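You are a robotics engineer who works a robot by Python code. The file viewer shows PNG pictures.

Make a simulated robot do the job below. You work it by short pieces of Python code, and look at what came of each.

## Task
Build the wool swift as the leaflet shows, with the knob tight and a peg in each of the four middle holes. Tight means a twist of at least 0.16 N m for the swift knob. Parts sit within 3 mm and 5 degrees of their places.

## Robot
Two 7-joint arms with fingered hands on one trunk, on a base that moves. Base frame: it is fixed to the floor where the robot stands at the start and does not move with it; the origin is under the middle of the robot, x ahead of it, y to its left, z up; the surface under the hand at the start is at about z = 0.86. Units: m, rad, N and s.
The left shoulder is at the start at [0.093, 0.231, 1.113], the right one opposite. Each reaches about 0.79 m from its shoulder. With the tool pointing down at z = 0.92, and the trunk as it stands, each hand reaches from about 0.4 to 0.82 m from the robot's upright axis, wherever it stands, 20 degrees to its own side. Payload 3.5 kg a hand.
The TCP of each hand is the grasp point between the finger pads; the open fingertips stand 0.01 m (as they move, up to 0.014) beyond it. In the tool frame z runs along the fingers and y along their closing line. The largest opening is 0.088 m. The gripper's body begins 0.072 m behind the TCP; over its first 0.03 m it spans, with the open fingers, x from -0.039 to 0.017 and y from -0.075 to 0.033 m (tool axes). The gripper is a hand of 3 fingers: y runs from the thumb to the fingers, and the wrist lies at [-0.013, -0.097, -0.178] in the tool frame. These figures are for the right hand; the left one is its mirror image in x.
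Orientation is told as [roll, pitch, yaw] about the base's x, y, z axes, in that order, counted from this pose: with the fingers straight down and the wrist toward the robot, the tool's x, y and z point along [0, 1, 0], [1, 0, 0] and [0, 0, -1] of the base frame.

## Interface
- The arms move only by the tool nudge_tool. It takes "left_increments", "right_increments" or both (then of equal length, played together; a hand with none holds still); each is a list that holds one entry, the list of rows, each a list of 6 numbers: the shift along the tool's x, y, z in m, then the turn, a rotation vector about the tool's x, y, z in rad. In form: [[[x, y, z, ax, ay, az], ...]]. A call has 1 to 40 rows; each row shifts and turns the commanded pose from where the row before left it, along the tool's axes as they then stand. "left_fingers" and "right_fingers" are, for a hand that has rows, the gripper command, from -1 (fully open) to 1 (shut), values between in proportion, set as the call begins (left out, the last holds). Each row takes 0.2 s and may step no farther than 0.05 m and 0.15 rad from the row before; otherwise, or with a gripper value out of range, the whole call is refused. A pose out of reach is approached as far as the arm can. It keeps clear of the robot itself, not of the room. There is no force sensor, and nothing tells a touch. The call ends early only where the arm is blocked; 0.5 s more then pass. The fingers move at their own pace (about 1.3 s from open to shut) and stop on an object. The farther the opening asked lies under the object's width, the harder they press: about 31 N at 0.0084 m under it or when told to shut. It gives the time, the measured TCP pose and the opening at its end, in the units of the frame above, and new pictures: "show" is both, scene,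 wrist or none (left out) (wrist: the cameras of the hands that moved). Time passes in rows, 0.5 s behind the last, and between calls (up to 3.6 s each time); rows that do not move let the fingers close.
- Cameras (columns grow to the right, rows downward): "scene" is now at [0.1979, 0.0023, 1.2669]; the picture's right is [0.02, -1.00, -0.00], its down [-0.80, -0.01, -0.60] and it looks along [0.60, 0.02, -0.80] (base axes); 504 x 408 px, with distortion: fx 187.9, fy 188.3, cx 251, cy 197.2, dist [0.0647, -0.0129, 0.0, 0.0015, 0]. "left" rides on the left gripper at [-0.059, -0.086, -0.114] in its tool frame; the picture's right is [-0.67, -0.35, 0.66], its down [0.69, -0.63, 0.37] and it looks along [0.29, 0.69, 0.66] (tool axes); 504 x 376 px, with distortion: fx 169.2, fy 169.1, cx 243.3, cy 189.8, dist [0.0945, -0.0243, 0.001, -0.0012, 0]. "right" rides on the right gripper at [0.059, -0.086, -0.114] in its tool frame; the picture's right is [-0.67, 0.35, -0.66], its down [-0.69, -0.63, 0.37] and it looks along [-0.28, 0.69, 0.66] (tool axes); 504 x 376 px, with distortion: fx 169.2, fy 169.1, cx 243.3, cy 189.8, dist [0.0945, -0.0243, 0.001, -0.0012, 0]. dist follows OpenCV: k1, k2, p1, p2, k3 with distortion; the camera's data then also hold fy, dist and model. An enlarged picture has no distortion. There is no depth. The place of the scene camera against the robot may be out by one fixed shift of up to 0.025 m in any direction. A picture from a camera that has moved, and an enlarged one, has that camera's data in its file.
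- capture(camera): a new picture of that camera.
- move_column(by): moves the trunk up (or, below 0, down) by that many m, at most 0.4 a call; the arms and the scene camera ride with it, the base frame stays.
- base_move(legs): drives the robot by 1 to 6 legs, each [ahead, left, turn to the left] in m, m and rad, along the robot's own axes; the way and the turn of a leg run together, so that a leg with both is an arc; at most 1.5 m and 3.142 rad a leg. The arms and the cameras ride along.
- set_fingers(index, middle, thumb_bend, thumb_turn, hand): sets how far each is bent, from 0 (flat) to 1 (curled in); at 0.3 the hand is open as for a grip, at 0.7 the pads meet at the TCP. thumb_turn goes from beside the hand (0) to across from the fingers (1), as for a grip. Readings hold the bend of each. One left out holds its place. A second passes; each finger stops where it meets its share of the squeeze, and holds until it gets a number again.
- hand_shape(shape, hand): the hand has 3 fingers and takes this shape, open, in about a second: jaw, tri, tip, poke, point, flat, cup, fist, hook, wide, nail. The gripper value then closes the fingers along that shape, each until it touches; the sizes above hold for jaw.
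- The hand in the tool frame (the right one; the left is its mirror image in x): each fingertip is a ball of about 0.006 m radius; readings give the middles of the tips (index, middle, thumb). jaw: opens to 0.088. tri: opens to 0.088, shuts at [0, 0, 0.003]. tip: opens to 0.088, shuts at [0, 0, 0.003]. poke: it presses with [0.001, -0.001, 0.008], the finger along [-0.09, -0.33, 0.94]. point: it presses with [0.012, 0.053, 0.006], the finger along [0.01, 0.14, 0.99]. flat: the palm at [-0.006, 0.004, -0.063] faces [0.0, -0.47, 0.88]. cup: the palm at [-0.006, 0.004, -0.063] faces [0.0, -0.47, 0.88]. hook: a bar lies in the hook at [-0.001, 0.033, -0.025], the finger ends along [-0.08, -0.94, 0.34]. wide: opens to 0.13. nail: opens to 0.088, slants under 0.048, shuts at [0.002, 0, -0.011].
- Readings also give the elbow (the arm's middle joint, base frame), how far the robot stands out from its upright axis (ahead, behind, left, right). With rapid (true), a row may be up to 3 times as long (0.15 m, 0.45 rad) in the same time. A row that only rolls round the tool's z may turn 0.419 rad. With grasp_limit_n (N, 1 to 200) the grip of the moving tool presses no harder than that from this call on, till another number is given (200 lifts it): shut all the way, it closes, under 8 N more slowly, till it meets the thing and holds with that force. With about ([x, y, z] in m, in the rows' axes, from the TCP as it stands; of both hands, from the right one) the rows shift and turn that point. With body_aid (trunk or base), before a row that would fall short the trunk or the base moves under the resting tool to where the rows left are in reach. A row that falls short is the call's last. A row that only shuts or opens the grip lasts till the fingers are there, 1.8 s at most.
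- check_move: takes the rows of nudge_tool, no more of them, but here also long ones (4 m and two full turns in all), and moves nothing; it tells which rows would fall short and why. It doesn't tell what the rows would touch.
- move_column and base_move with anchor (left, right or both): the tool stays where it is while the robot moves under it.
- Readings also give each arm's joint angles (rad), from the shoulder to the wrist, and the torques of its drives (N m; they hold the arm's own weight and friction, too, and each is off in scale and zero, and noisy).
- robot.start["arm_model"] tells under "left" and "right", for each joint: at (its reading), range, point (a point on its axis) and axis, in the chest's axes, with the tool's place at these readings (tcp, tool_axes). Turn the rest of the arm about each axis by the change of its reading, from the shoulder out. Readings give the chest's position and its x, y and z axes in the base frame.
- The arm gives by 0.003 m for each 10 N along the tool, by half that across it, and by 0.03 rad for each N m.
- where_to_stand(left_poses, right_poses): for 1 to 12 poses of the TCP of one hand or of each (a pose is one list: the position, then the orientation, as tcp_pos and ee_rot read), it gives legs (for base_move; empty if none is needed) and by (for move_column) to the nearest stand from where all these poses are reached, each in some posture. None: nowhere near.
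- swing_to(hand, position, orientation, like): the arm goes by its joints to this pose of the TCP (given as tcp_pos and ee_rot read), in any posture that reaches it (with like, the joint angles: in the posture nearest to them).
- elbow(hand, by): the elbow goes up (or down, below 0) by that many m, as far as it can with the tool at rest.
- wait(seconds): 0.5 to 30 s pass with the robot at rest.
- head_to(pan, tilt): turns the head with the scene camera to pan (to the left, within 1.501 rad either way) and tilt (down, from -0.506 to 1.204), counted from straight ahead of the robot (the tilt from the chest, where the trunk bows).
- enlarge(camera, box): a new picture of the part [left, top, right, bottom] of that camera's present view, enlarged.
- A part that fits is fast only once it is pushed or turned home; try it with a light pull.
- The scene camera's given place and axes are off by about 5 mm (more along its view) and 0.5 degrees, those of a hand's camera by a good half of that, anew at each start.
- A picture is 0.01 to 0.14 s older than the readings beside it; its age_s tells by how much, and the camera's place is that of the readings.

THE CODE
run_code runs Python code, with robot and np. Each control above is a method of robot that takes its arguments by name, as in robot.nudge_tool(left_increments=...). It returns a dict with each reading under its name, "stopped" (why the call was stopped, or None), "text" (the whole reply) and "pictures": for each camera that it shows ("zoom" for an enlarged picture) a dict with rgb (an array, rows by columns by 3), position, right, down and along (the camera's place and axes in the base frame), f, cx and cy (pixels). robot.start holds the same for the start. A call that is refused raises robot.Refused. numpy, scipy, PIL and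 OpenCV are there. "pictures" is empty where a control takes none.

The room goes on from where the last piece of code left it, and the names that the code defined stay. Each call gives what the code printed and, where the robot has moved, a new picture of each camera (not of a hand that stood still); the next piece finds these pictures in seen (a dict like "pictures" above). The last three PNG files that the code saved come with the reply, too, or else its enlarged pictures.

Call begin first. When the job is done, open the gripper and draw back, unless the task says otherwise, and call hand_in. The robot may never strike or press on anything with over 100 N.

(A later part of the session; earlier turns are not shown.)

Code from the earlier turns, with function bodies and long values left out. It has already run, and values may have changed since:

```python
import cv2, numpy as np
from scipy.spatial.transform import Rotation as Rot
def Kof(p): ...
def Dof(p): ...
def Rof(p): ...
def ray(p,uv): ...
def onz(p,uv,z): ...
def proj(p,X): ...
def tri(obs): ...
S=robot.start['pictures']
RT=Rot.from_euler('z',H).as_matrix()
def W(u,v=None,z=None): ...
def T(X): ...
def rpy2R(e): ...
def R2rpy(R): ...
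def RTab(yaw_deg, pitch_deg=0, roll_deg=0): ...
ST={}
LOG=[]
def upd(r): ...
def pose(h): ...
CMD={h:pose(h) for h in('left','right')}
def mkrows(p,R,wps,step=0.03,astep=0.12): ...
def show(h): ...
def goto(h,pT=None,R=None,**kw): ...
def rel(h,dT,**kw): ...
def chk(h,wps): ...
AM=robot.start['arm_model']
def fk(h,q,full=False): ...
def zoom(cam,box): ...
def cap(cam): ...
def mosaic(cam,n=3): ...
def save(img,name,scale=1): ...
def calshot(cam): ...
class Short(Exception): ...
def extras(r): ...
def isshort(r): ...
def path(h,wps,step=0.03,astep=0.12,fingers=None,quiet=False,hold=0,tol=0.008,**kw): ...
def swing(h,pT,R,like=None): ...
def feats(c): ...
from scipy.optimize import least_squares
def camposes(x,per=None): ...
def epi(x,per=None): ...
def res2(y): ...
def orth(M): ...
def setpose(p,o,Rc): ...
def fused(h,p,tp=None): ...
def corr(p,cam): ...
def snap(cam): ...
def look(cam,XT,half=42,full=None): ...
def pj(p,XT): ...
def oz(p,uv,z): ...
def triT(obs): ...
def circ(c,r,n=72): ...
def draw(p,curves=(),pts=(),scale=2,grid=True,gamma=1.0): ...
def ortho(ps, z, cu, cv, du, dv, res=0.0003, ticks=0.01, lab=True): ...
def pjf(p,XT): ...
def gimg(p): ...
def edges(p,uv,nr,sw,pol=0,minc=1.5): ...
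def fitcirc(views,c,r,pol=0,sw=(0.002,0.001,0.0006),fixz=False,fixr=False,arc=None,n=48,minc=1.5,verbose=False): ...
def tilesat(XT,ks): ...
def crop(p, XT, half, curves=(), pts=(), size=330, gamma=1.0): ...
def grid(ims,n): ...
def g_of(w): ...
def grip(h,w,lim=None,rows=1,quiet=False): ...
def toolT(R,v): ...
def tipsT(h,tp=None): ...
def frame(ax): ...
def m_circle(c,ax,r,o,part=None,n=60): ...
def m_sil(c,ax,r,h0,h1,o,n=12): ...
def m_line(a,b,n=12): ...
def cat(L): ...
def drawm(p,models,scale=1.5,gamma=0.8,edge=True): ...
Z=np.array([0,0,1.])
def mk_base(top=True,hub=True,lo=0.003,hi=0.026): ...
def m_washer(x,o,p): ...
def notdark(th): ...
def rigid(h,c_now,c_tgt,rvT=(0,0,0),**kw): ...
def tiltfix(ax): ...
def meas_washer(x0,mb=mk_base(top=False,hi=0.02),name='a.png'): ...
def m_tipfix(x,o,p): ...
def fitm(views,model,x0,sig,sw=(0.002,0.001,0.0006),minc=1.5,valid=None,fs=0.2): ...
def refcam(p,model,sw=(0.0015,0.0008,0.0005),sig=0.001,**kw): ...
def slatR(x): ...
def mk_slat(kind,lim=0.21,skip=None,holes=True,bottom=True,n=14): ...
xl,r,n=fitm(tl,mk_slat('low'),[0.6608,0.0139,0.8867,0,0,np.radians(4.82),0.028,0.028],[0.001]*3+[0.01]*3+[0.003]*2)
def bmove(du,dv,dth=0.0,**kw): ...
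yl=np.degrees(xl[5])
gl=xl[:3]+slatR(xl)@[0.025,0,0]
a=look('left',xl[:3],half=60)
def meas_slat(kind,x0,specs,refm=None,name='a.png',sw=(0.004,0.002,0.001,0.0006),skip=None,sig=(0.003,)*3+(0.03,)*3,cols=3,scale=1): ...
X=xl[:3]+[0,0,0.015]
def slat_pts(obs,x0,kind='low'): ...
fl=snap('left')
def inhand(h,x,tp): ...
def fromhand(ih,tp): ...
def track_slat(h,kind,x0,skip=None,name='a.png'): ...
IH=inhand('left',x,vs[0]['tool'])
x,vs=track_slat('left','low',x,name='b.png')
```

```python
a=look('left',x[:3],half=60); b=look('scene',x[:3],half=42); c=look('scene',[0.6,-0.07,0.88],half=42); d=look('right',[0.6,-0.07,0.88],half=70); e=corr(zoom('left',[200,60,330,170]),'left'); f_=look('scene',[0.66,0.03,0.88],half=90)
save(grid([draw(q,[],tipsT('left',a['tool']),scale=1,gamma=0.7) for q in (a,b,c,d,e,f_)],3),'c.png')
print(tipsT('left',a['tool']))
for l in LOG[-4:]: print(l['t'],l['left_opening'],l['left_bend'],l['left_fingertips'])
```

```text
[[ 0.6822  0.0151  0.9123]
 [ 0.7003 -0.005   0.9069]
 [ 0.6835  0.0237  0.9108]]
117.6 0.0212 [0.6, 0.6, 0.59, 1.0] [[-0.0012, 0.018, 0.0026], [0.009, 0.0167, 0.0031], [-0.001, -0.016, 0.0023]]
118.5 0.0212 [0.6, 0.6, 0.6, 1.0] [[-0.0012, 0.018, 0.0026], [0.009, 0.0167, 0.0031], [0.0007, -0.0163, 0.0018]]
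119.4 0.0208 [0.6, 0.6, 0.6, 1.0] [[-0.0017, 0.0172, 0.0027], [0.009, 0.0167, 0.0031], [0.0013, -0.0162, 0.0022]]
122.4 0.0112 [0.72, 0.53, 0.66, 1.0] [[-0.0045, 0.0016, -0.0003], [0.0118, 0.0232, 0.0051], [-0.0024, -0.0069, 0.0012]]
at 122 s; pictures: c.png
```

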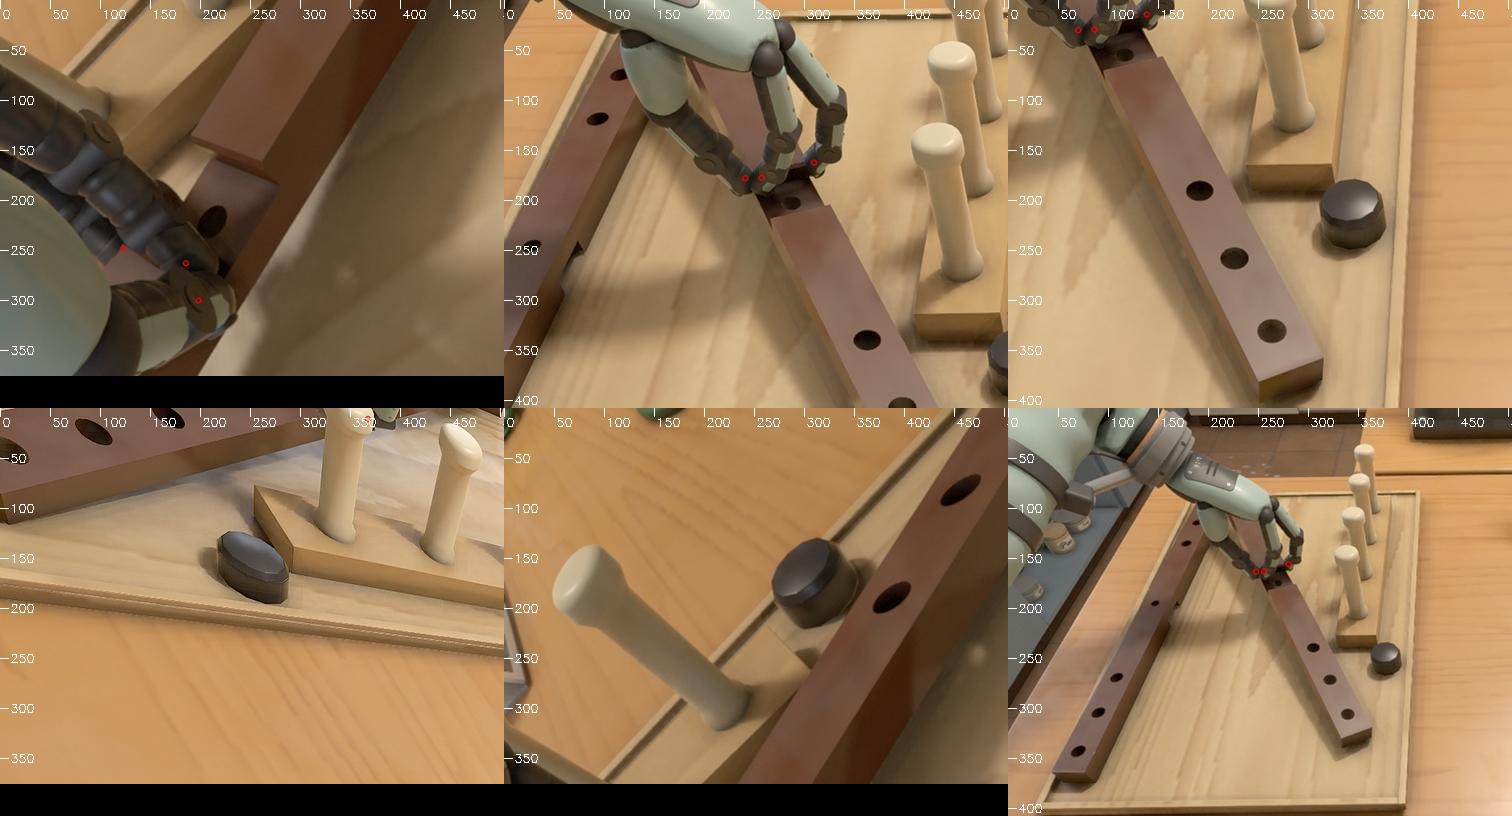

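View /workdir/runs/start0/a.png

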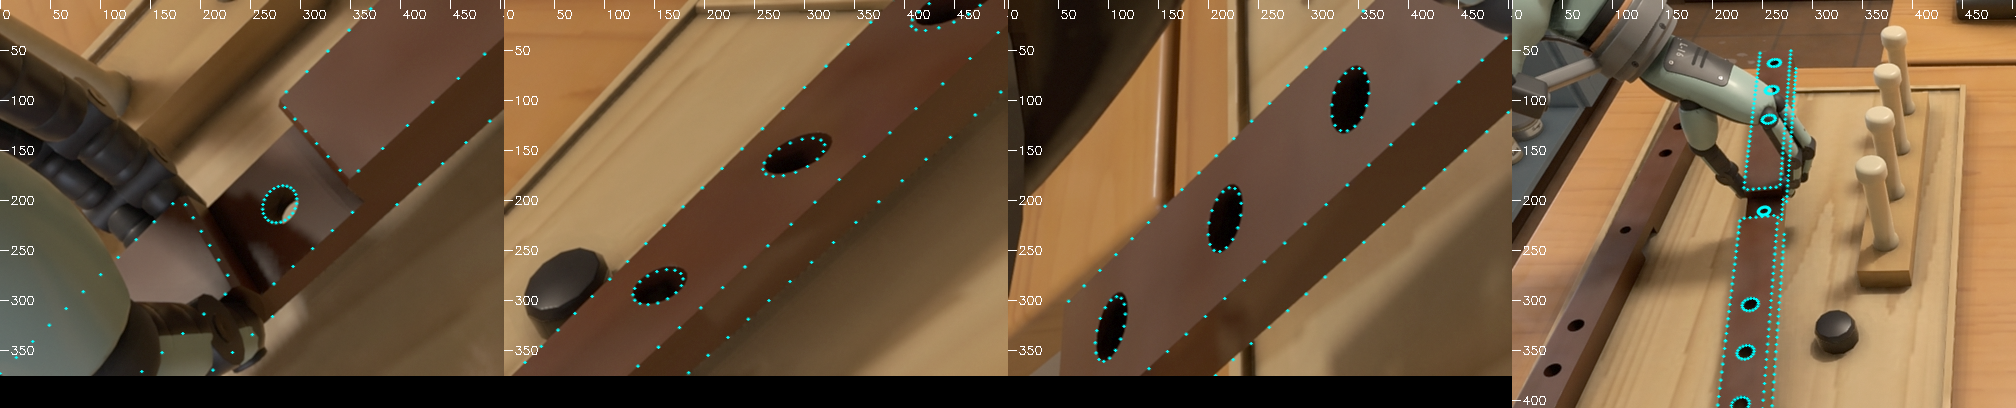

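```python
fl=snap('left')
x=slat_pts([(fl,-0.1,(303,117)),(fl,-0.14,(325,83)),(fl,-0.18,(345,51)),(fl,0.1,(189,296)),(fl,0.14,(160,341)),(a,0,(213,220)),(c,-0.1,(191,190)),(c,-0.14,(226,258)),(c,-0.18,(264,330)),(c,0,(116,55))],np.r_[0.66,0.0,0.91,0,-0.05,0.6])
x,vs=track_slat('left','low',x)
Rx=slatR(x)
print('tips in slat frame',(tipsT('left',vs[0]['tool'])-x[:3])@Rx)
print('ends bottom',x[:3]+Rx@[-0.2,0,-0.018],x[:3]+Rx@[0.2,0,-0.018])
pT=T(CMD['left'][0])
chk('left',[(pT,RTab(-100)),(pT,RTab(-115)),(pT-[0,0,0.03],RTab(-115))]);
```

```text
[0.676  0.0011 0.9106] [ 2.87 -6.8  29.82] 1.6778785010994852
slat [0.6766 0.0011 0.9108] deg [ 6.81 -7.31 29.77] 0.275 [68, 116, 58, 285]
tips in slat frame [[ 0.0119  0.0094 -0.0011]
 [ 0.0169 -0.0176 -0.004 ]
 [ 0.0171  0.0159 -0.0041]]
ends bottom [ 0.5053 -0.0945  0.8676] [0.8497 0.1026 0.9185]
every row is in reach
left fingertips at the last pose, as now bent (base frame): [[0.629, 0.26, 0.881], [0.644, 0.238, 0.876], [0.631, 0.269, 0.88]]
at 122 s; pictures: scene
```

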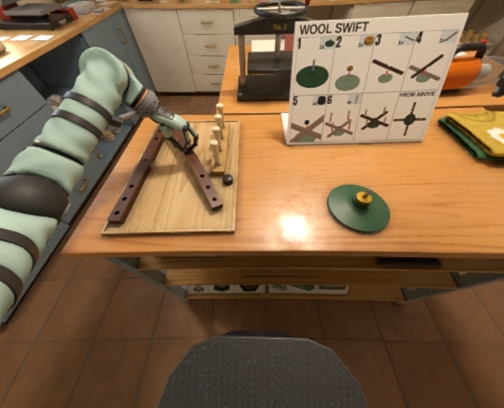

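```python
pv=np.array([0.691,0.009,0.909])
p0,R0_=CMD['left']
def about(p,R,pivT,rvT,dT):
    dR=Rot.from_rotvec(W(rvT)).as_matrix(); return (W(pivT)+W(dT)+dR@(p-W(pivT)),dR@R)
path('left',[about(p0,R0_,pv,[0,0,np.radians(-12)],[-0.002,0.004,-0.008]),about(p0,R0_,pv,[0,0,np.radians(-23)],[-0.004,0.008,-0.025])],step=0.005,astep=0.04)
print(ST['left_opening'],ST['left_fingertips'])
q=look('scene',[0.66,0.03,0.88],half=90); a=look('left',[0.67,0.014,0.885],half=60)
save(grid([draw(q,scale=1,gamma=0.8),draw(a,scale=1,gamma=0.7)],2),'c.png')
```

```text
left T [0.6865 0.0262 0.8869] rpy [  -0.17   -0.29 -108.12] open 0.0112 err mm [ 3.2 -0.4  0.7] rot [-0.22  0.25 -0.17] q [1.415, 0.599, -0.431, 0.562, 2.314, -2.32, -0.831]
0.0112 [[-0.0041, 0.0008, -0.0002], [0.0126, 0.0224, 0.0052], [0.0002, -0.0084, 0.001]]
at 125 s; pictures: scene, left, c.png
```

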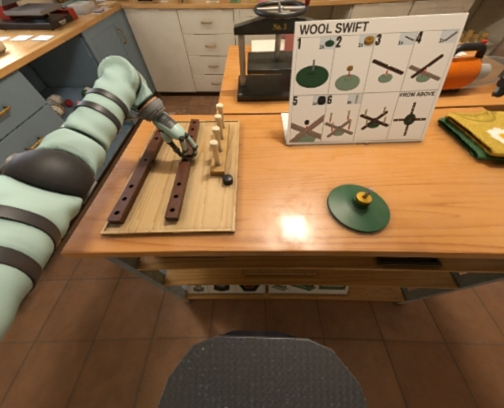

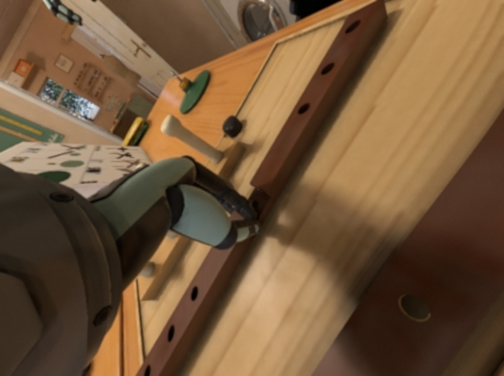

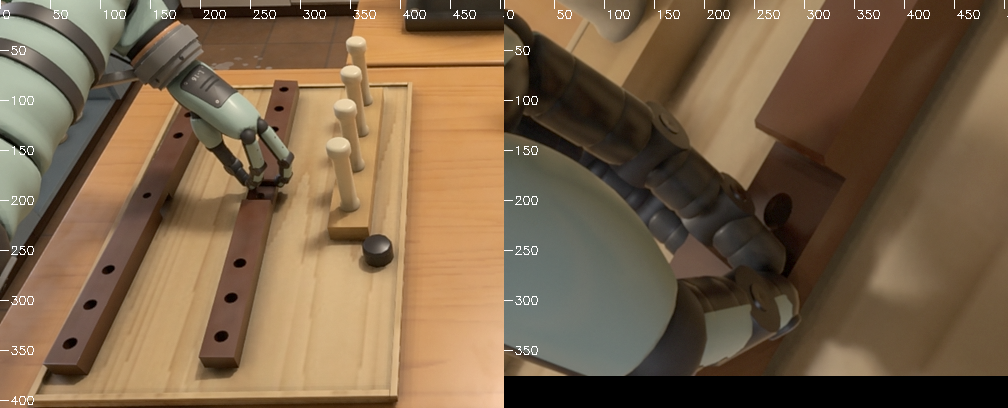

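```python
fl=snap('left')
x=slat_pts([(fl,-0.1,(303,108)),(fl,-0.14,(327,68)),(fl,-0.18,(351,27)),(fl,0.1,(194,293)),(fl,0.14,(171,332)),(a,0,(273,211)),(q,-0.1,(240,263)),(q,-0.14,(231,297)),(q,-0.18,(221,336)),(q,0.18,(283,89))],np.r_[0.67,0.01,0.89,0,-0.0,0.1])
x,vs=track_slat('left','low',x)
Rx=slatR(x)
print('tips in slat frame',(tipsT('left',vs[0]['tool'])-x[:3])@Rx)
print('ends bottom',x[:3]+Rx@[-0.2,0,-0.018],x[:3]+Rx@[0.2,0,-0.018])
q=look('scene',[0.86,0.03,0.88],half=42); save(draw(q,scale=1.5),'c.png')
```

```text
[0.6721 0.0165 0.8874] [ 1.44 -0.34  2.88] 1.3138601474612415
slat [0.6716 0.0165 0.8878] deg [ 4.82 -0.43  2.84] 0.167 [64, 112, 70, 302]
tips in slat frame [[ 0.0106  0.0093 -0.0016]
 [ 0.0184 -0.0172 -0.0047]
 [ 0.0179  0.0163 -0.0035]]
ends bottom [0.4719 0.0081 0.8684] [0.8714 0.0279 0.8714]
at 125 s; pictures: c.png
```

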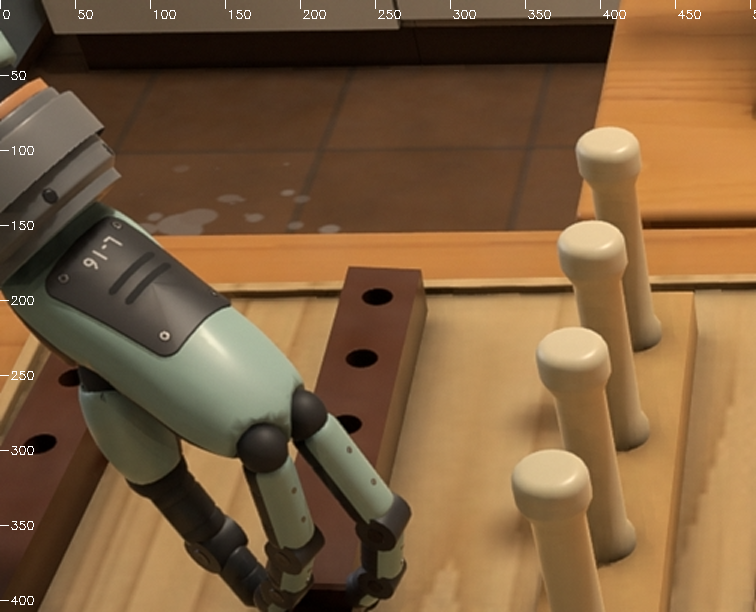

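```python
rel('left',[-0.003,0,-0.001],step=0.002)
grip('left',0.046,rows=4)
rel('left',[0,0,0.05],step=0.015)
x,vs=track_slat('left','low',np.r_[0.668,0.0165,0.8866,0,0,np.radians(2.8)])
def findknob(views,c0):
    def m(x,o,p):
        c=np.array([x[0],x[1],x[2]])
        return cat([m_circle(c,Z,0.0143,o,part=(-1.4,1.4),n=30),m_sil(c,Z,0.0143,0.002,0.014,o,n=8),m_circle(c+[0,0,0.0175],Z,0.0130,o,part=(1.9,2*np.pi-1.9),n=24)])
    return fitm(views,m,c0,[0.003,0.003,0.0003],sw=(0.004,0.002,0.001)),m
kv=[look('scene',[0.585,-0.108,0.878]),look('left',[0.585,-0.108,0.878])]
c0=oz(snap('scene'),(228,179),0.878); print(c0)
(kx,r,n),m=findknob(kv,[c0[0],c0[1],0.8686]); print(kx,r,n)
save(grid([drawm(q,[(m,kx)],scale=1) for q in kv],2),'c.png')
```

```text
left T [0.682  0.0268 0.8869] rpy [   0.11   -0.11 -108.06] open 0.0113 err mm [1.7 0.2 1.7] rot [-0.14 -0.07 -0.11] q [1.384, 0.614, -0.429, 0.628, 2.323, -2.311, -0.801]
left asked 0.046 open 0.0453 [0.49, 0.49, 0.5, 1.0] [[-0.0051, 0.0287, 0.0025], [0.0082, 0.0285, 0.0043], [0.0006, -0.0299, 0.0019]] {}
left T [0.6828 0.0277 0.9344] rpy [   0.     -0.11 -108.06] open 0.0453 err mm [ 2.5  1.2 -0.8] rot [-0.11  0.04 -0.11] q [1.463, 0.648, -0.449, 0.634, 2.447, -2.421, -0.668]
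slat [0.6694 0.0175 0.8848] deg [-0.15 -0.04  1.17] 0.122 [80, 115, 92, 283]
[ 0.5977 -0.1138  0.878 ]
[ 0.598  -0.1123  0.8669] 0.125 [70, 70]
at 129 s; pictures: scene, left, c.png
```

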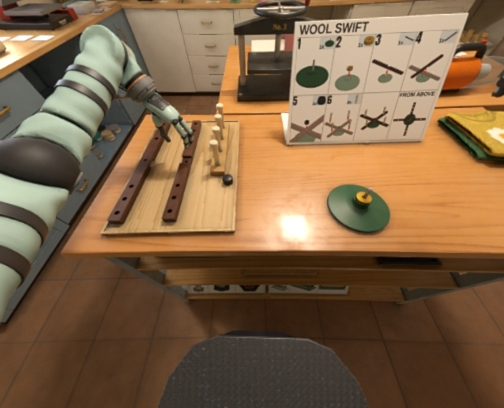

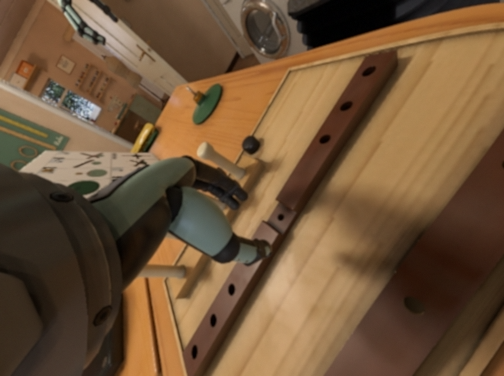

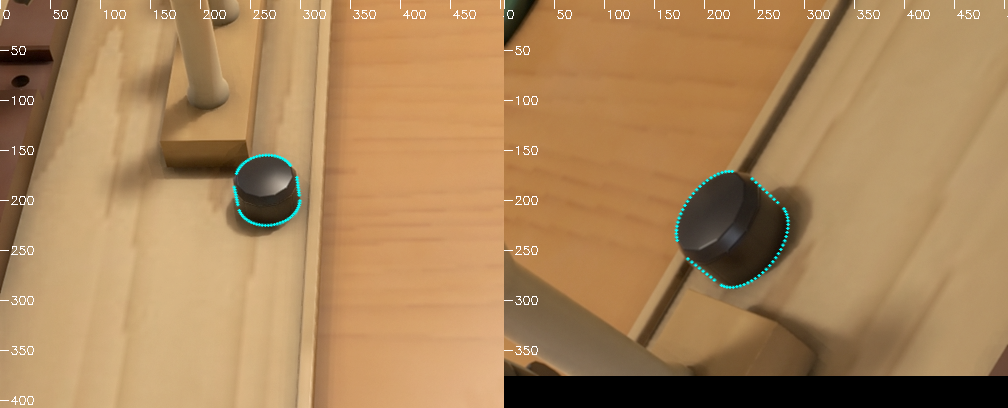

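```python
xl=x.copy(); xl[2]=0.8866; xl[3:5]=0
path('left',[(W(0.66,0.06,1.05),RTab(-90)),(W(0.55,0.12,1.10),RTab(-60))])
r=upd(robot.head_to(pan=1.0,tilt=0.7)); s1=corr(r['pictures']['scene'],'scene')
r=upd(robot.head_to(pan=0.0,tilt=0.72))
ims=[draw(s1,scale=1.4)]
for k in(4,6,22,24):
    X=np.array([0.60,0.15,0.875]); ims.append(draw(crop(tilesat(X,[k]),X,0.07,size=500),[np.array([[0.5,v,z],[0.7,v,z]]) for v,z in[(0.155,0.875)]],scale=1))
save(ims[0],'b.png'); save(grid(ims[1:],4),'c.png')
print(oz(S['scene'],(0,345),0),oz(S['scene'],(48,215),0))
```

```text
left T [0.5515 0.1209 1.1013] rpy [  0.17  -0.06 -60.39] open 0.0453 err mm [1.5 0.9 1.3] rot [ 0.04 -0.18 -0.39] q [1.133, 1.412, -0.25, 1.646, 2.576, -1.957, 0.204]
[0.6343 1.136  0.    ] [1.4444 1.1125 0.    ]
at 135 s; pictures: scene, left, b.png, c.png
```

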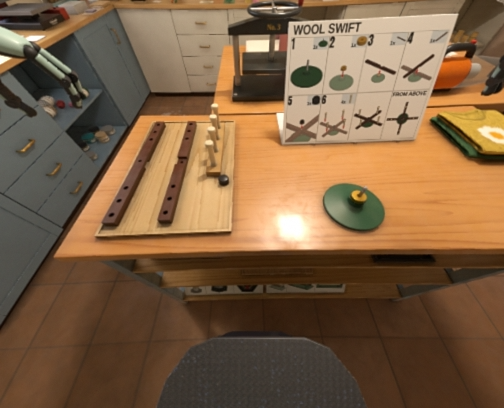

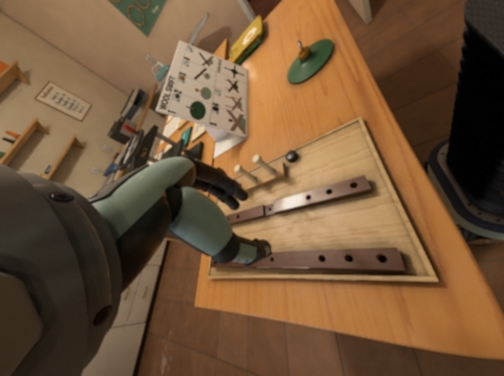

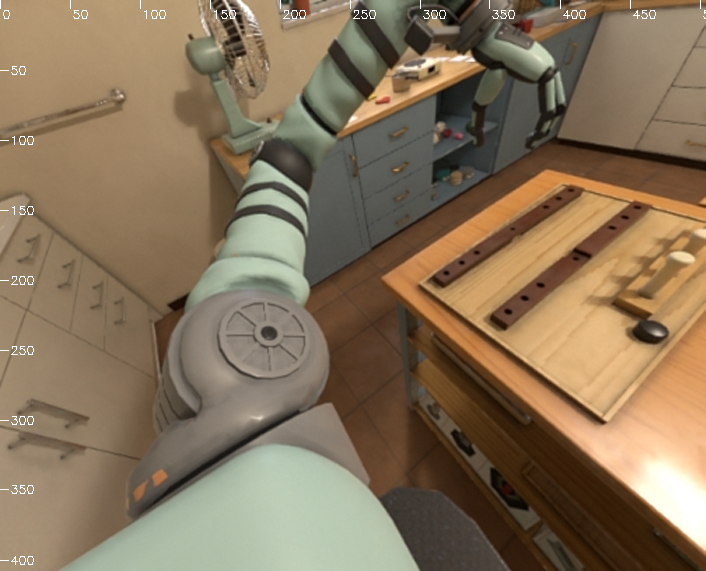

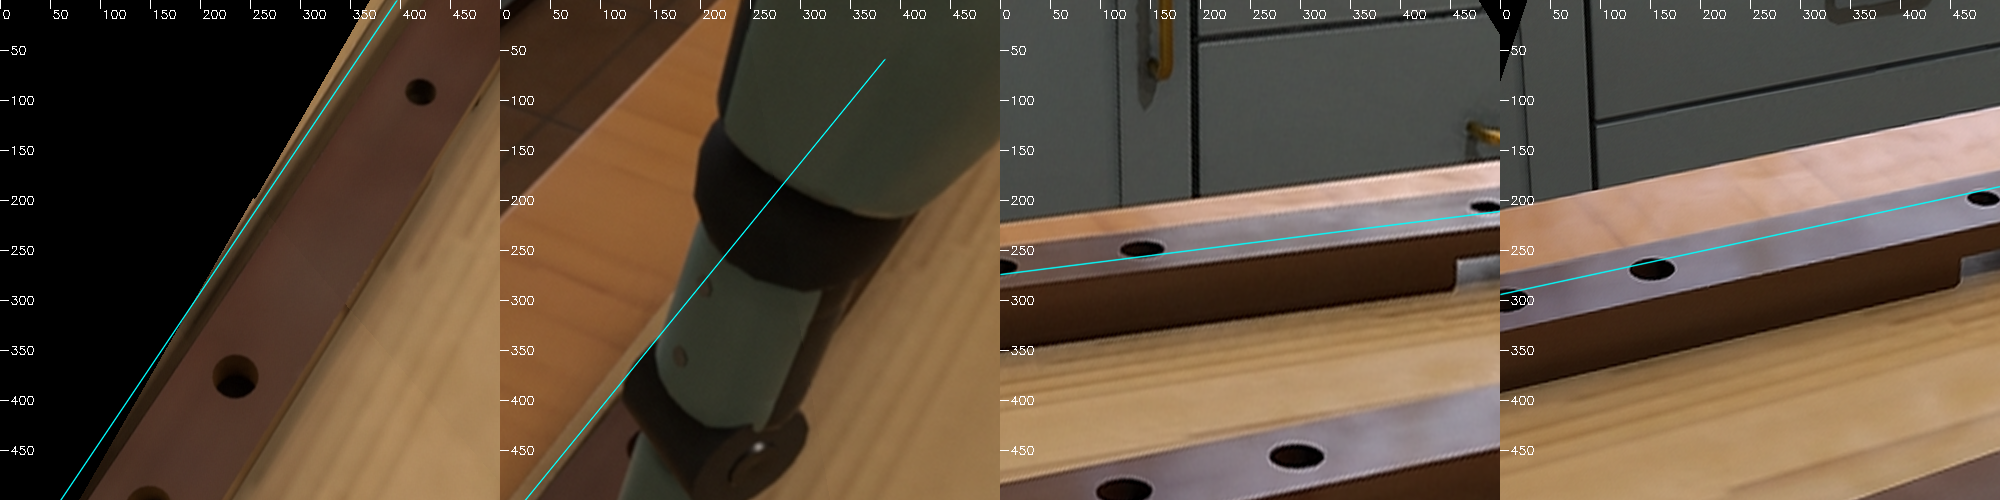

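```python
print('white cab floor',[oz(s1,uv,0)[:2] for uv in[(111,232),(114,290),(112,330)]],'top',oz(s1,(18,140),0.9)[:2])
def P6(pT,R): return [float(a) for a in list(W(pT))+list(R2rpy(R))]
for (cu,cv) in[(0.669,0.0175),(0.663,0.131)]:
    r=robot.where_to_stand(left_poses=[P6([cu+0.055,cv,z],RTab(-90)) for z in(0.88,1.0)],right_poses=[P6([cu-0.075,cv,z],RTab(90)) for z in(0.88,1.0)]); print(r['text'])
from scipy.optimize import least_squares
def ikcheck(h,pT,R,base=None,q0=None):
    # rough IK at a hypothetical base place (table frame), returns joints and error
    x,y,th=ST['robot x, y, heading']; d=np.zeros(3) if base is None else W(base[0],base[1],0)-np.array([x,y,0])
    tgt=W(pT)-d; rg=np.array(AM[h]['range']); q0=np.array(q0 if q0 is not None else [1.3,1.0,-0.5,1.5,2.1,-1.8,0.0])
    def f(q):
        p,Rr=fk(h,q); return np.r_[(p-tgt)*100,Rot.from_matrix(Rr@R.T).as_rotvec()*20,(q-q0)*0.05]
    s=least_squares(f,np.clip(q0,rg[:,0]+0.05,rg[:,1]-0.05),bounds=(rg[:,0]+0.03,rg[:,1]-0.03))
    return s.x.round(2),round(float(np.linalg.norm(s.fun[:3])*10),1),round(float(np.degrees(np.linalg.norm(s.fun[3:6])/20)),1)
for base,c in[((0.06,0.03),(0.669,0.0175)),((0.09,0.05),(0.669,0.0175)),((0.0,-0.44),(0.519,-0.44)),((0.03,-0.44),(0.519,-0.44))]:
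    for z in(0.88,1.0):
        print(base,z,'L',ikcheck('left',[c[0]+0.055,c[1],z],RTab(-90),base),'R',ikcheck('right',[c[0]-0.075,c[1],z],RTab(90),base))
```

```text
white cab floor [array([-0.561 ,  1.5895]), array([-0.577 ,  0.9702]), array([-0.6044,  0.7038])] top [-0.465   1.6158]
legs: [[0.075, 0.075, 0.0]]
by: -0.1
legs: [[0.075, 0.225, 0.0]]
by: -0.1
(0.06, 0.03) 0.88 L (array([ 1.73,  0.18, -1.21,  0.2 ,  2.54, -1.51, -0.89]), 6.0, 1.7) R (array([ 1.21,  0.54, -0.68,  1.48,  1.93, -1.65, -0.13]), 0.0, 0.0)
(0.06, 0.03) 1.0 L (array([ 1.91,  0.24, -1.21,  0.2 ,  2.66, -1.71, -0.7 ]), 6.7, 2.0) R (array([ 1.45,  0.61, -0.66,  1.47,  2.17, -1.8 ,  0.06]), 0.0, 0.0)
(0.09, 0.05) 0.88 L (array([ 1.55,  0.22, -0.65,  0.58,  1.94, -1.61, -0.59]), 0.0, 0.0) R (array([ 1.14,  0.63, -0.67,  1.66,  1.94, -1.65, -0.06]), 0.0, 0.0)
(0.09, 0.05) 1.0 L (array([ 1.75,  0.26, -0.59,  0.55,  2.06, -1.83, -0.4 ]), 0.0, 0.0) R (array([ 1.4 ,  0.71, -0.66,  1.65,  2.2 , -1.78,  0.12]), 0.0, 0.0)
(0.0, -0.44) 0.88 L (array([ 1.3 ,  0.44, -0.67,  1.22,  1.93, -1.66, -0.26]), 0.0, 0.0) R (array([ 1.11,  0.61, -0.73,  1.88,  1.84, -1.62,  0.15]), 0.0, 0.0)
(0.0, -0.44) 1.0 L (array([ 1.52,  0.51, -0.65,  1.21,  2.15, -1.83, -0.07]), 0.0, 0.0) R (array([ 1.4 ,  0.7 , -0.7 ,  1.87,  2.13, -1.7 ,  0.32]), 0.0, 0.0)
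(0.03, -0.44) 0.88 L (array([ 1.25,  0.49, -0.69,  1.4 ,  1.92, -1.64, -0.15]), 0.0, 0.0) R (array([ 1.08,  0.63, -0.74,  2.  ,  1.81, -1.62,  0.24]), 0.0, 0.0)
(0.03, -0.44) 1.0 L (array([ 1.48,  0.56, -0.67,  1.39,  2.15, -1.8 ,  0.03]), 0.0, 0.0) R (array([ 1.39,  0.73, -0.71,  1.99,  2.11, -1.68,  0.41]), 0.0, 0.0)
at 135 s; pictures: scene
```

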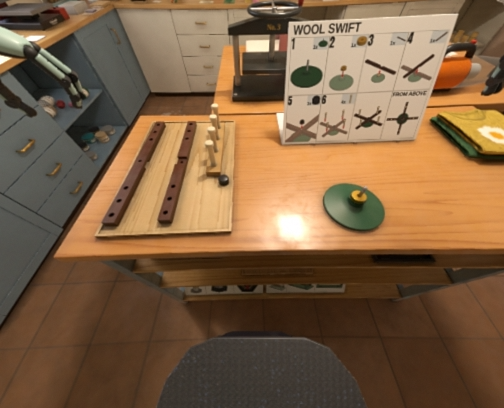

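```python
def path2(wl,wr,step=0.02,astep=0.1,fl=None,fr=None,quiet=False,hold=0,tol=0.008,**kw):
    (pl,Rl_),(pr,Rr_)=CMD['left'],CMD['right']; L=[];Rr=[]
    for (p1,R1),(p2,R2) in zip(wl,wr):
        n=max(len(mkrows(pl,Rl_,[(p1,R1)],step,astep)),len(mkrows(pr,Rr_,[(p2,R2)],step,astep)))
        for (p,R,pt,Rt,out) in((pl,Rl_,p1,R1,L),(pr,Rr_,p2,R2,Rr)):
            rv=Rot.from_matrix(R.T@Rt).as_rotvec(); dR=Rot.from_rotvec(rv/n).as_matrix(); dp=(pt-p)/n
            for i in range(n):
                out.append([float(a) for a in list(R.T@dp)+list(rv/n)]); R=R@dR
        pl,Rl_,pr,Rr_=p1,R1,p2,R2
    L+=[[0.]*6]*hold; Rr+=[[0.]*6]*hold
    while L:
        a=dict(left_increments=[L[:40]],right_increments=[Rr[:40]]); L=L[40:];Rr=Rr[40:]
        if fl is not None: a['left_fingers']=fl
        if fr is not None: a['right_fingers']=fr
        a.update(kw)
        if a.pop('check',False):
            t=robot.check_move(**{k:v for k,v in a.items() if 'increments' in k})['text']; print([l for l in t.split('\n') if 'fingertips' not in l]); return
        r=upd(robot.nudge_tool(**a))
        ex={k:v for k,v in extras(r).items() if 'joints allow' not in k}
        if ex: print('EXTRA',ex)
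        if isshort(r):
            for h in('left','right'): CMD[h]=pose(h); show(h)
            raise Short(str(r['stopped']))
    CMD['left']=wl[-1]; CMD['right']=wr[-1]
    for h in('left','right'):
        if not quiet: show(h)
        pm,Rm=pose(h)
        if np.linalg.norm(pm-CMD[h][0])>tol or Rot.from_matrix(Rm.T@CMD[h][1]).magnitude()>0.06:
            show(h); raise Short('pose differs from command')
    return r
def rel2(dl,dr=None,**kw):
    dr=dl if dr is None else dr
    return path2([(CMD['left'][0]+W(dl),CMD['left'][1])],[(CMD['right'][0]+W(dr),CMD['right'][1])],**kw)
bmove(0.04,0.14)
def slatgrips(x,al=0.05,ar=-0.08):
    yaw=np.degrees(x[5]); d=slatR(x)[:,0]
    return x[:3]+al*d,RTab(yaw-90),x[:3]+ar*d,RTab(yaw+90)
gL,RL,gR,RR=slatgrips(xl); print(gL,gR)
up=lambda g,z:W(g[0],g[1],z)
wl=[(up(gL+[0,0.02,0],1.04),RL),(up(gL,0.99),RL),(up(gL,0.91),RL)]; wr=[(up(gR+[-0.02,-0.02,0],1.06),RR),(up(gR,0.99),RR),(up(gR,0.91),RR)]
path2(wl,wr,step=0.035,astep=0.12,check=True)
```

```text
robot [ 0.0974 -0.0591] -0.002 None {}
[0.7194 0.0186 0.8866] [0.5895 0.0159 0.8866]
['every row is in reach']
at 136 s; pictures: scene, right, left
```

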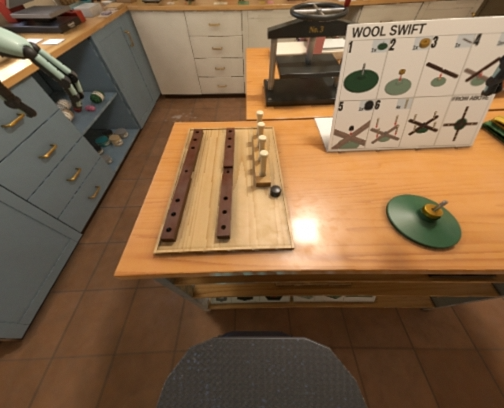

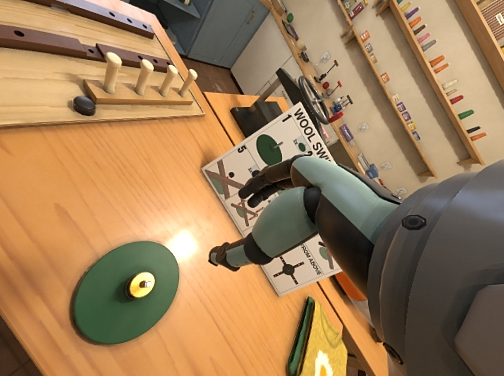

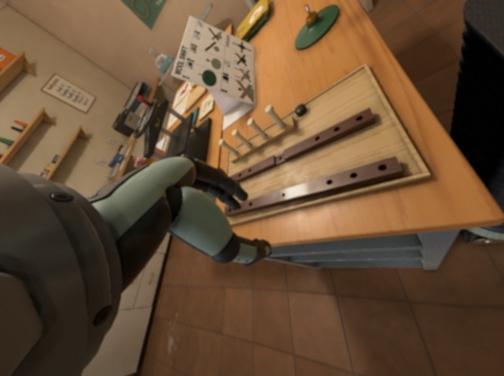

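```python
path2(wl[:2],wr[:2],step=0.035,astep=0.12,fl=g_of(0.044),fr=g_of(0.044))
path2([(up(gL,0.935),RL)],[(up(gR,0.935),RR)],step=0.015)
q=look('scene',[0.65,-0.02,0.95],half=80); a=look('left',[0.62,-0.04,0.95],half=110); b=look('right',[0.62,-0.04,0.92],half=110)
save(grid([draw(v,scale=1) for v in(q,a,b)],3),'c.png')
```

```text
left T [0.7208 0.0202 0.9896] rpy [ -0.11  -0.11 -88.87] open 0.0447 err mm [ 1.3  1.7 -0.4] rot [-0.12  0.11 -0.04] q [1.489, 0.548, -0.517, 1.009, 2.173, -1.976, -0.232]
right T [0.5907 0.0183 0.9886] rpy [ 0.    0.46 91.16] open 0.0437 err mm [ 1.2  2.4 -1.4] rot [-0.46 -0.01 -0.01] q [1.543, 0.475, -0.817, 1.511, 2.042, -1.628, 0.169]
left T [0.7215 0.0206 0.9329] rpy [ -0.11  -0.11 -88.87] open 0.0447 err mm [ 2.1  2.  -2.1] rot [-0.12  0.11 -0.04] q [1.384, 0.52, -0.513, 1.028, 2.075, -1.892, -0.326]
right T [0.5914 0.0166 0.9348] rpy [ 0.06  0.46 91.16] open 0.0437 err mm [ 2.   0.7 -0.2] rot [-0.46  0.05 -0.01] q [1.431, 0.454, -0.845, 1.531, 1.932, -1.559, 0.103]
at 141 s; pictures: scene, right, left, c.png
```

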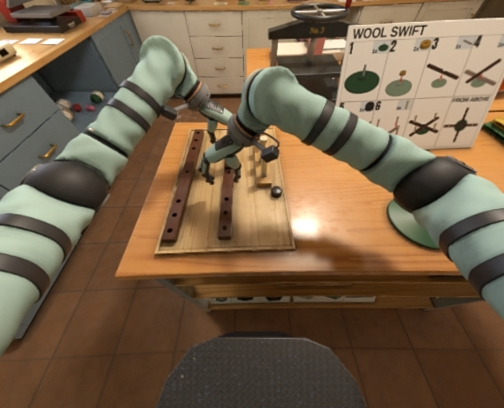

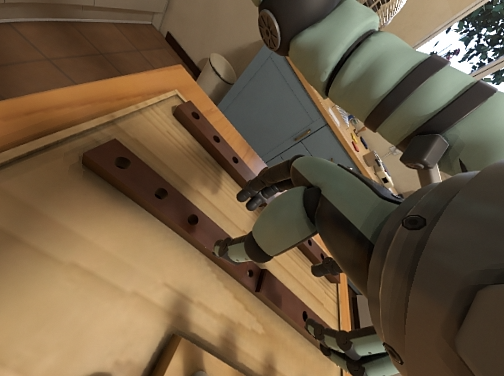

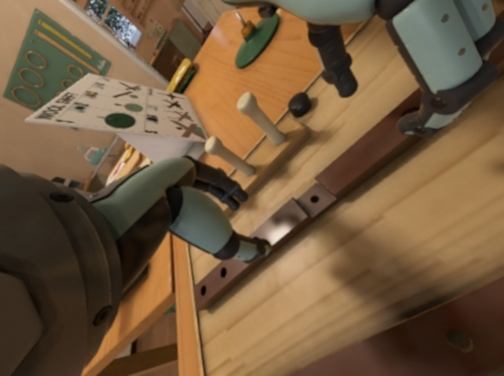

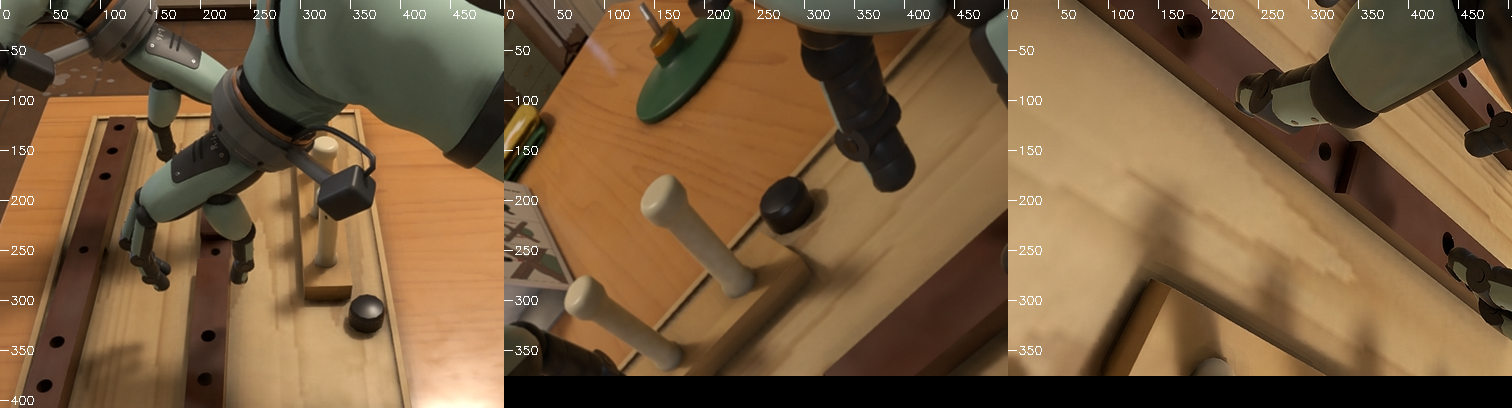

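```python
def true(h): return snap(h)['tool']
def slat_views(x,cams=('left','right','scene')):
    X=x[:3]; d=slatR(x)[:,0]; sp=[]
    if 'left' in cams: sp+=[('left',X,60),('left',X+0.14*d,50)]
    if 'right' in cams: sp+=[('right',X,60),('right',X-0.14*d,80)]
    if 'scene' in cams: sp+=[('scene',X-0.03*d,75)]
    return sp
path2([(up(gL,0.90),RL)],[(up(gR,0.90),RR)],step=0.015,quiet=True)
x,vs=meas_slat('low',xl,slat_views(xl),sw=(0.003,0.0015,0.0008),name='c.png')
xl=x.copy(); xl[2]=0.8866; xl[3:5]=0; gL,RL,gR,RR=slatgrips(xl)
eL=T(vs[0]['tool'][0]-CMD['left'][0]); eR=T(vs[2]['tool'][0]-CMD['right'][0]); print(eL,eR)
path2([(up(gL,0.8808)-W(eL),RL)],[(up(gR,0.8808)-W(eR),RR)],step=0.006)
print(T(true('left')[0]),gL,T(true('right')[0]),gR)
```

```text
slat [0.6695 0.0174 0.885 ] deg [ 0.08 -0.1   1.17] 0.204 [74, 81, 92, 108, 247]
[ 0.0012  0.0022 -0.0027] [-0.0002  0.001  -0.001 ]
left T [0.7198 0.0178 0.8806] rpy [  0.17  -0.06 -88.87] open 0.0447 err mm [ 1.5  1.6 -2.9] rot [-0.05 -0.17 -0.03] q [1.299, 0.483, -0.513, 1.021, 1.983, -1.805, -0.422]
right T [0.5895 0.0152 0.8796] rpy [ 0.    0.52 91.16] open 0.0437 err mm [-0.2  0.5 -2.2] rot [-0.52 -0.01 -0.01] q [1.325, 0.431, -0.873, 1.525, 1.826, -1.491, 0.023]
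[0.7198 0.0179 0.8805] [0.7195 0.0184 0.8866] [0.59   0.0152 0.8797] [0.5895 0.0158 0.8866]
at 144 s; pictures: scene, right, left, c.png
```

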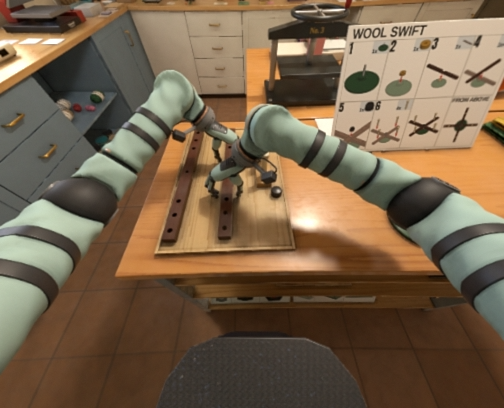

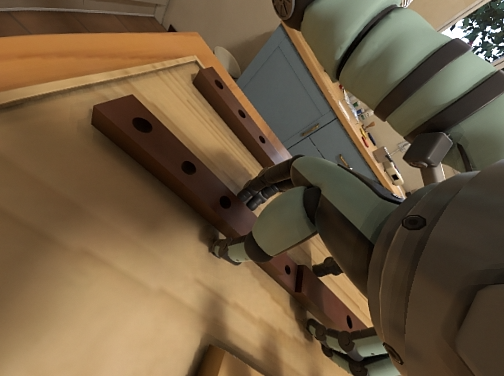

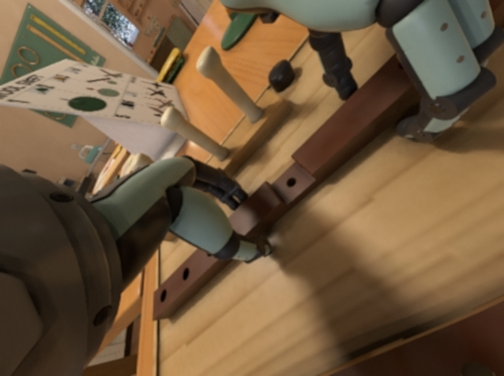

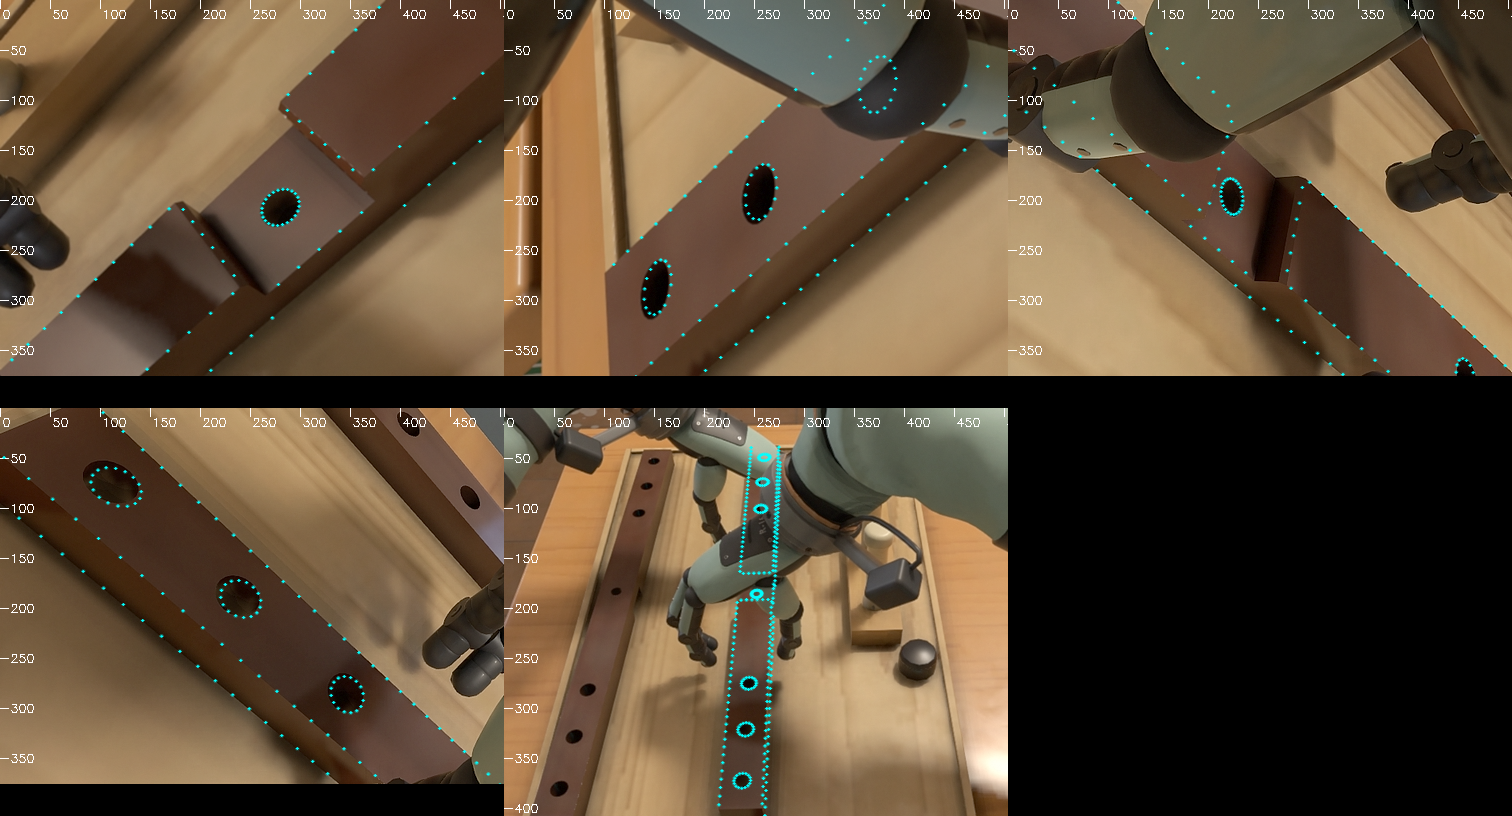

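```python
rel2([0,0,-0.0012],[0,0.0004,-0.0004],quiet=True)
def grip2(w,lim=None,rows=5):
    a=dict(left_increments=[[[0.]*6]*rows],right_increments=[[[0.]*6]*rows],left_fingers=g_of(w),right_fingers=g_of(w))
    if lim is not None: a['grasp_limit_n']=lim
    upd(robot.nudge_tool(**a)); fing()
def fing():
    for h in('left','right'): print(h,ST[h+'_opening'],ST[h+'_fingertips'])
grip2(0.018,lim=16)
rel2([0,0,0.015],step=0.005); fing()
x0=np.r_[xl[:2],0.900,xl[3:]]
x,vs=meas_slat('low',x0,slat_views(x0),sw=(0.003,0.0015,0.0008),name='c.png')
upd(robot.wait(seconds=5)); fing()
x,vs=meas_slat('low',x,slat_views(x0),sw=(0.003,0.0015,0.0008),name='c.png')
```

```text
left 0.0225 [[-0.0037, 0.0163, 0.002], [0.0088, 0.0172, 0.0037], [0.0003, -0.0182, 0.002]]
right 0.0242 [[0.0046, 0.018, 0.0029], [-0.009, 0.0188, 0.0029], [-0.0004, -0.017, 0.0019]]
left T [0.72   0.0183 0.8943] rpy [ -0.06  -0.11 -88.92] open 0.0224 err mm [ 1.7  2.1 -3. ] rot [-0.12  0.06 -0.09] q [1.321, 0.492, -0.513, 1.026, 2.005, -1.827, -0.396]
right T [0.591  0.0156 0.8927] rpy [ 0.    0.46 91.16] open 0.0241 err mm [ 1.4  0.4 -3.7] rot [-0.46 -0.01 -0.01] q [1.353, 0.442, -0.867, 1.532, 1.854, -1.506, 0.045]
left 0.0224 [[-0.0037, 0.0163, 0.002], [0.0088, 0.0172, 0.0037], [0.0003, -0.0182, 0.002]]
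right 0.0241 [[0.0046, 0.018, 0.0029], [-0.009, 0.0188, 0.0029], [-0.0004, -0.017, 0.0019]]
slat [0.6704 0.0179 0.8993] deg [ 0.03 -0.21  1.06] 0.271 [68, 87, 77, 101, 239]
left 0.0228 [[-0.0037, 0.0163, 0.002], [0.0088, 0.0172, 0.0037], [0.0003, -0.0182, 0.002]]
right 0.0239 [[0.0046, 0.018, 0.0029], [-0.0094, 0.0182, 0.0034], [-0.0004, -0.017, 0.0019]]
slat [0.6706 0.0182 0.8992] deg [-0.04 -0.23  1.31] 0.268 [68, 88, 80, 102, 238]
at 152 s; pictures: scene, right, left, c.png
```

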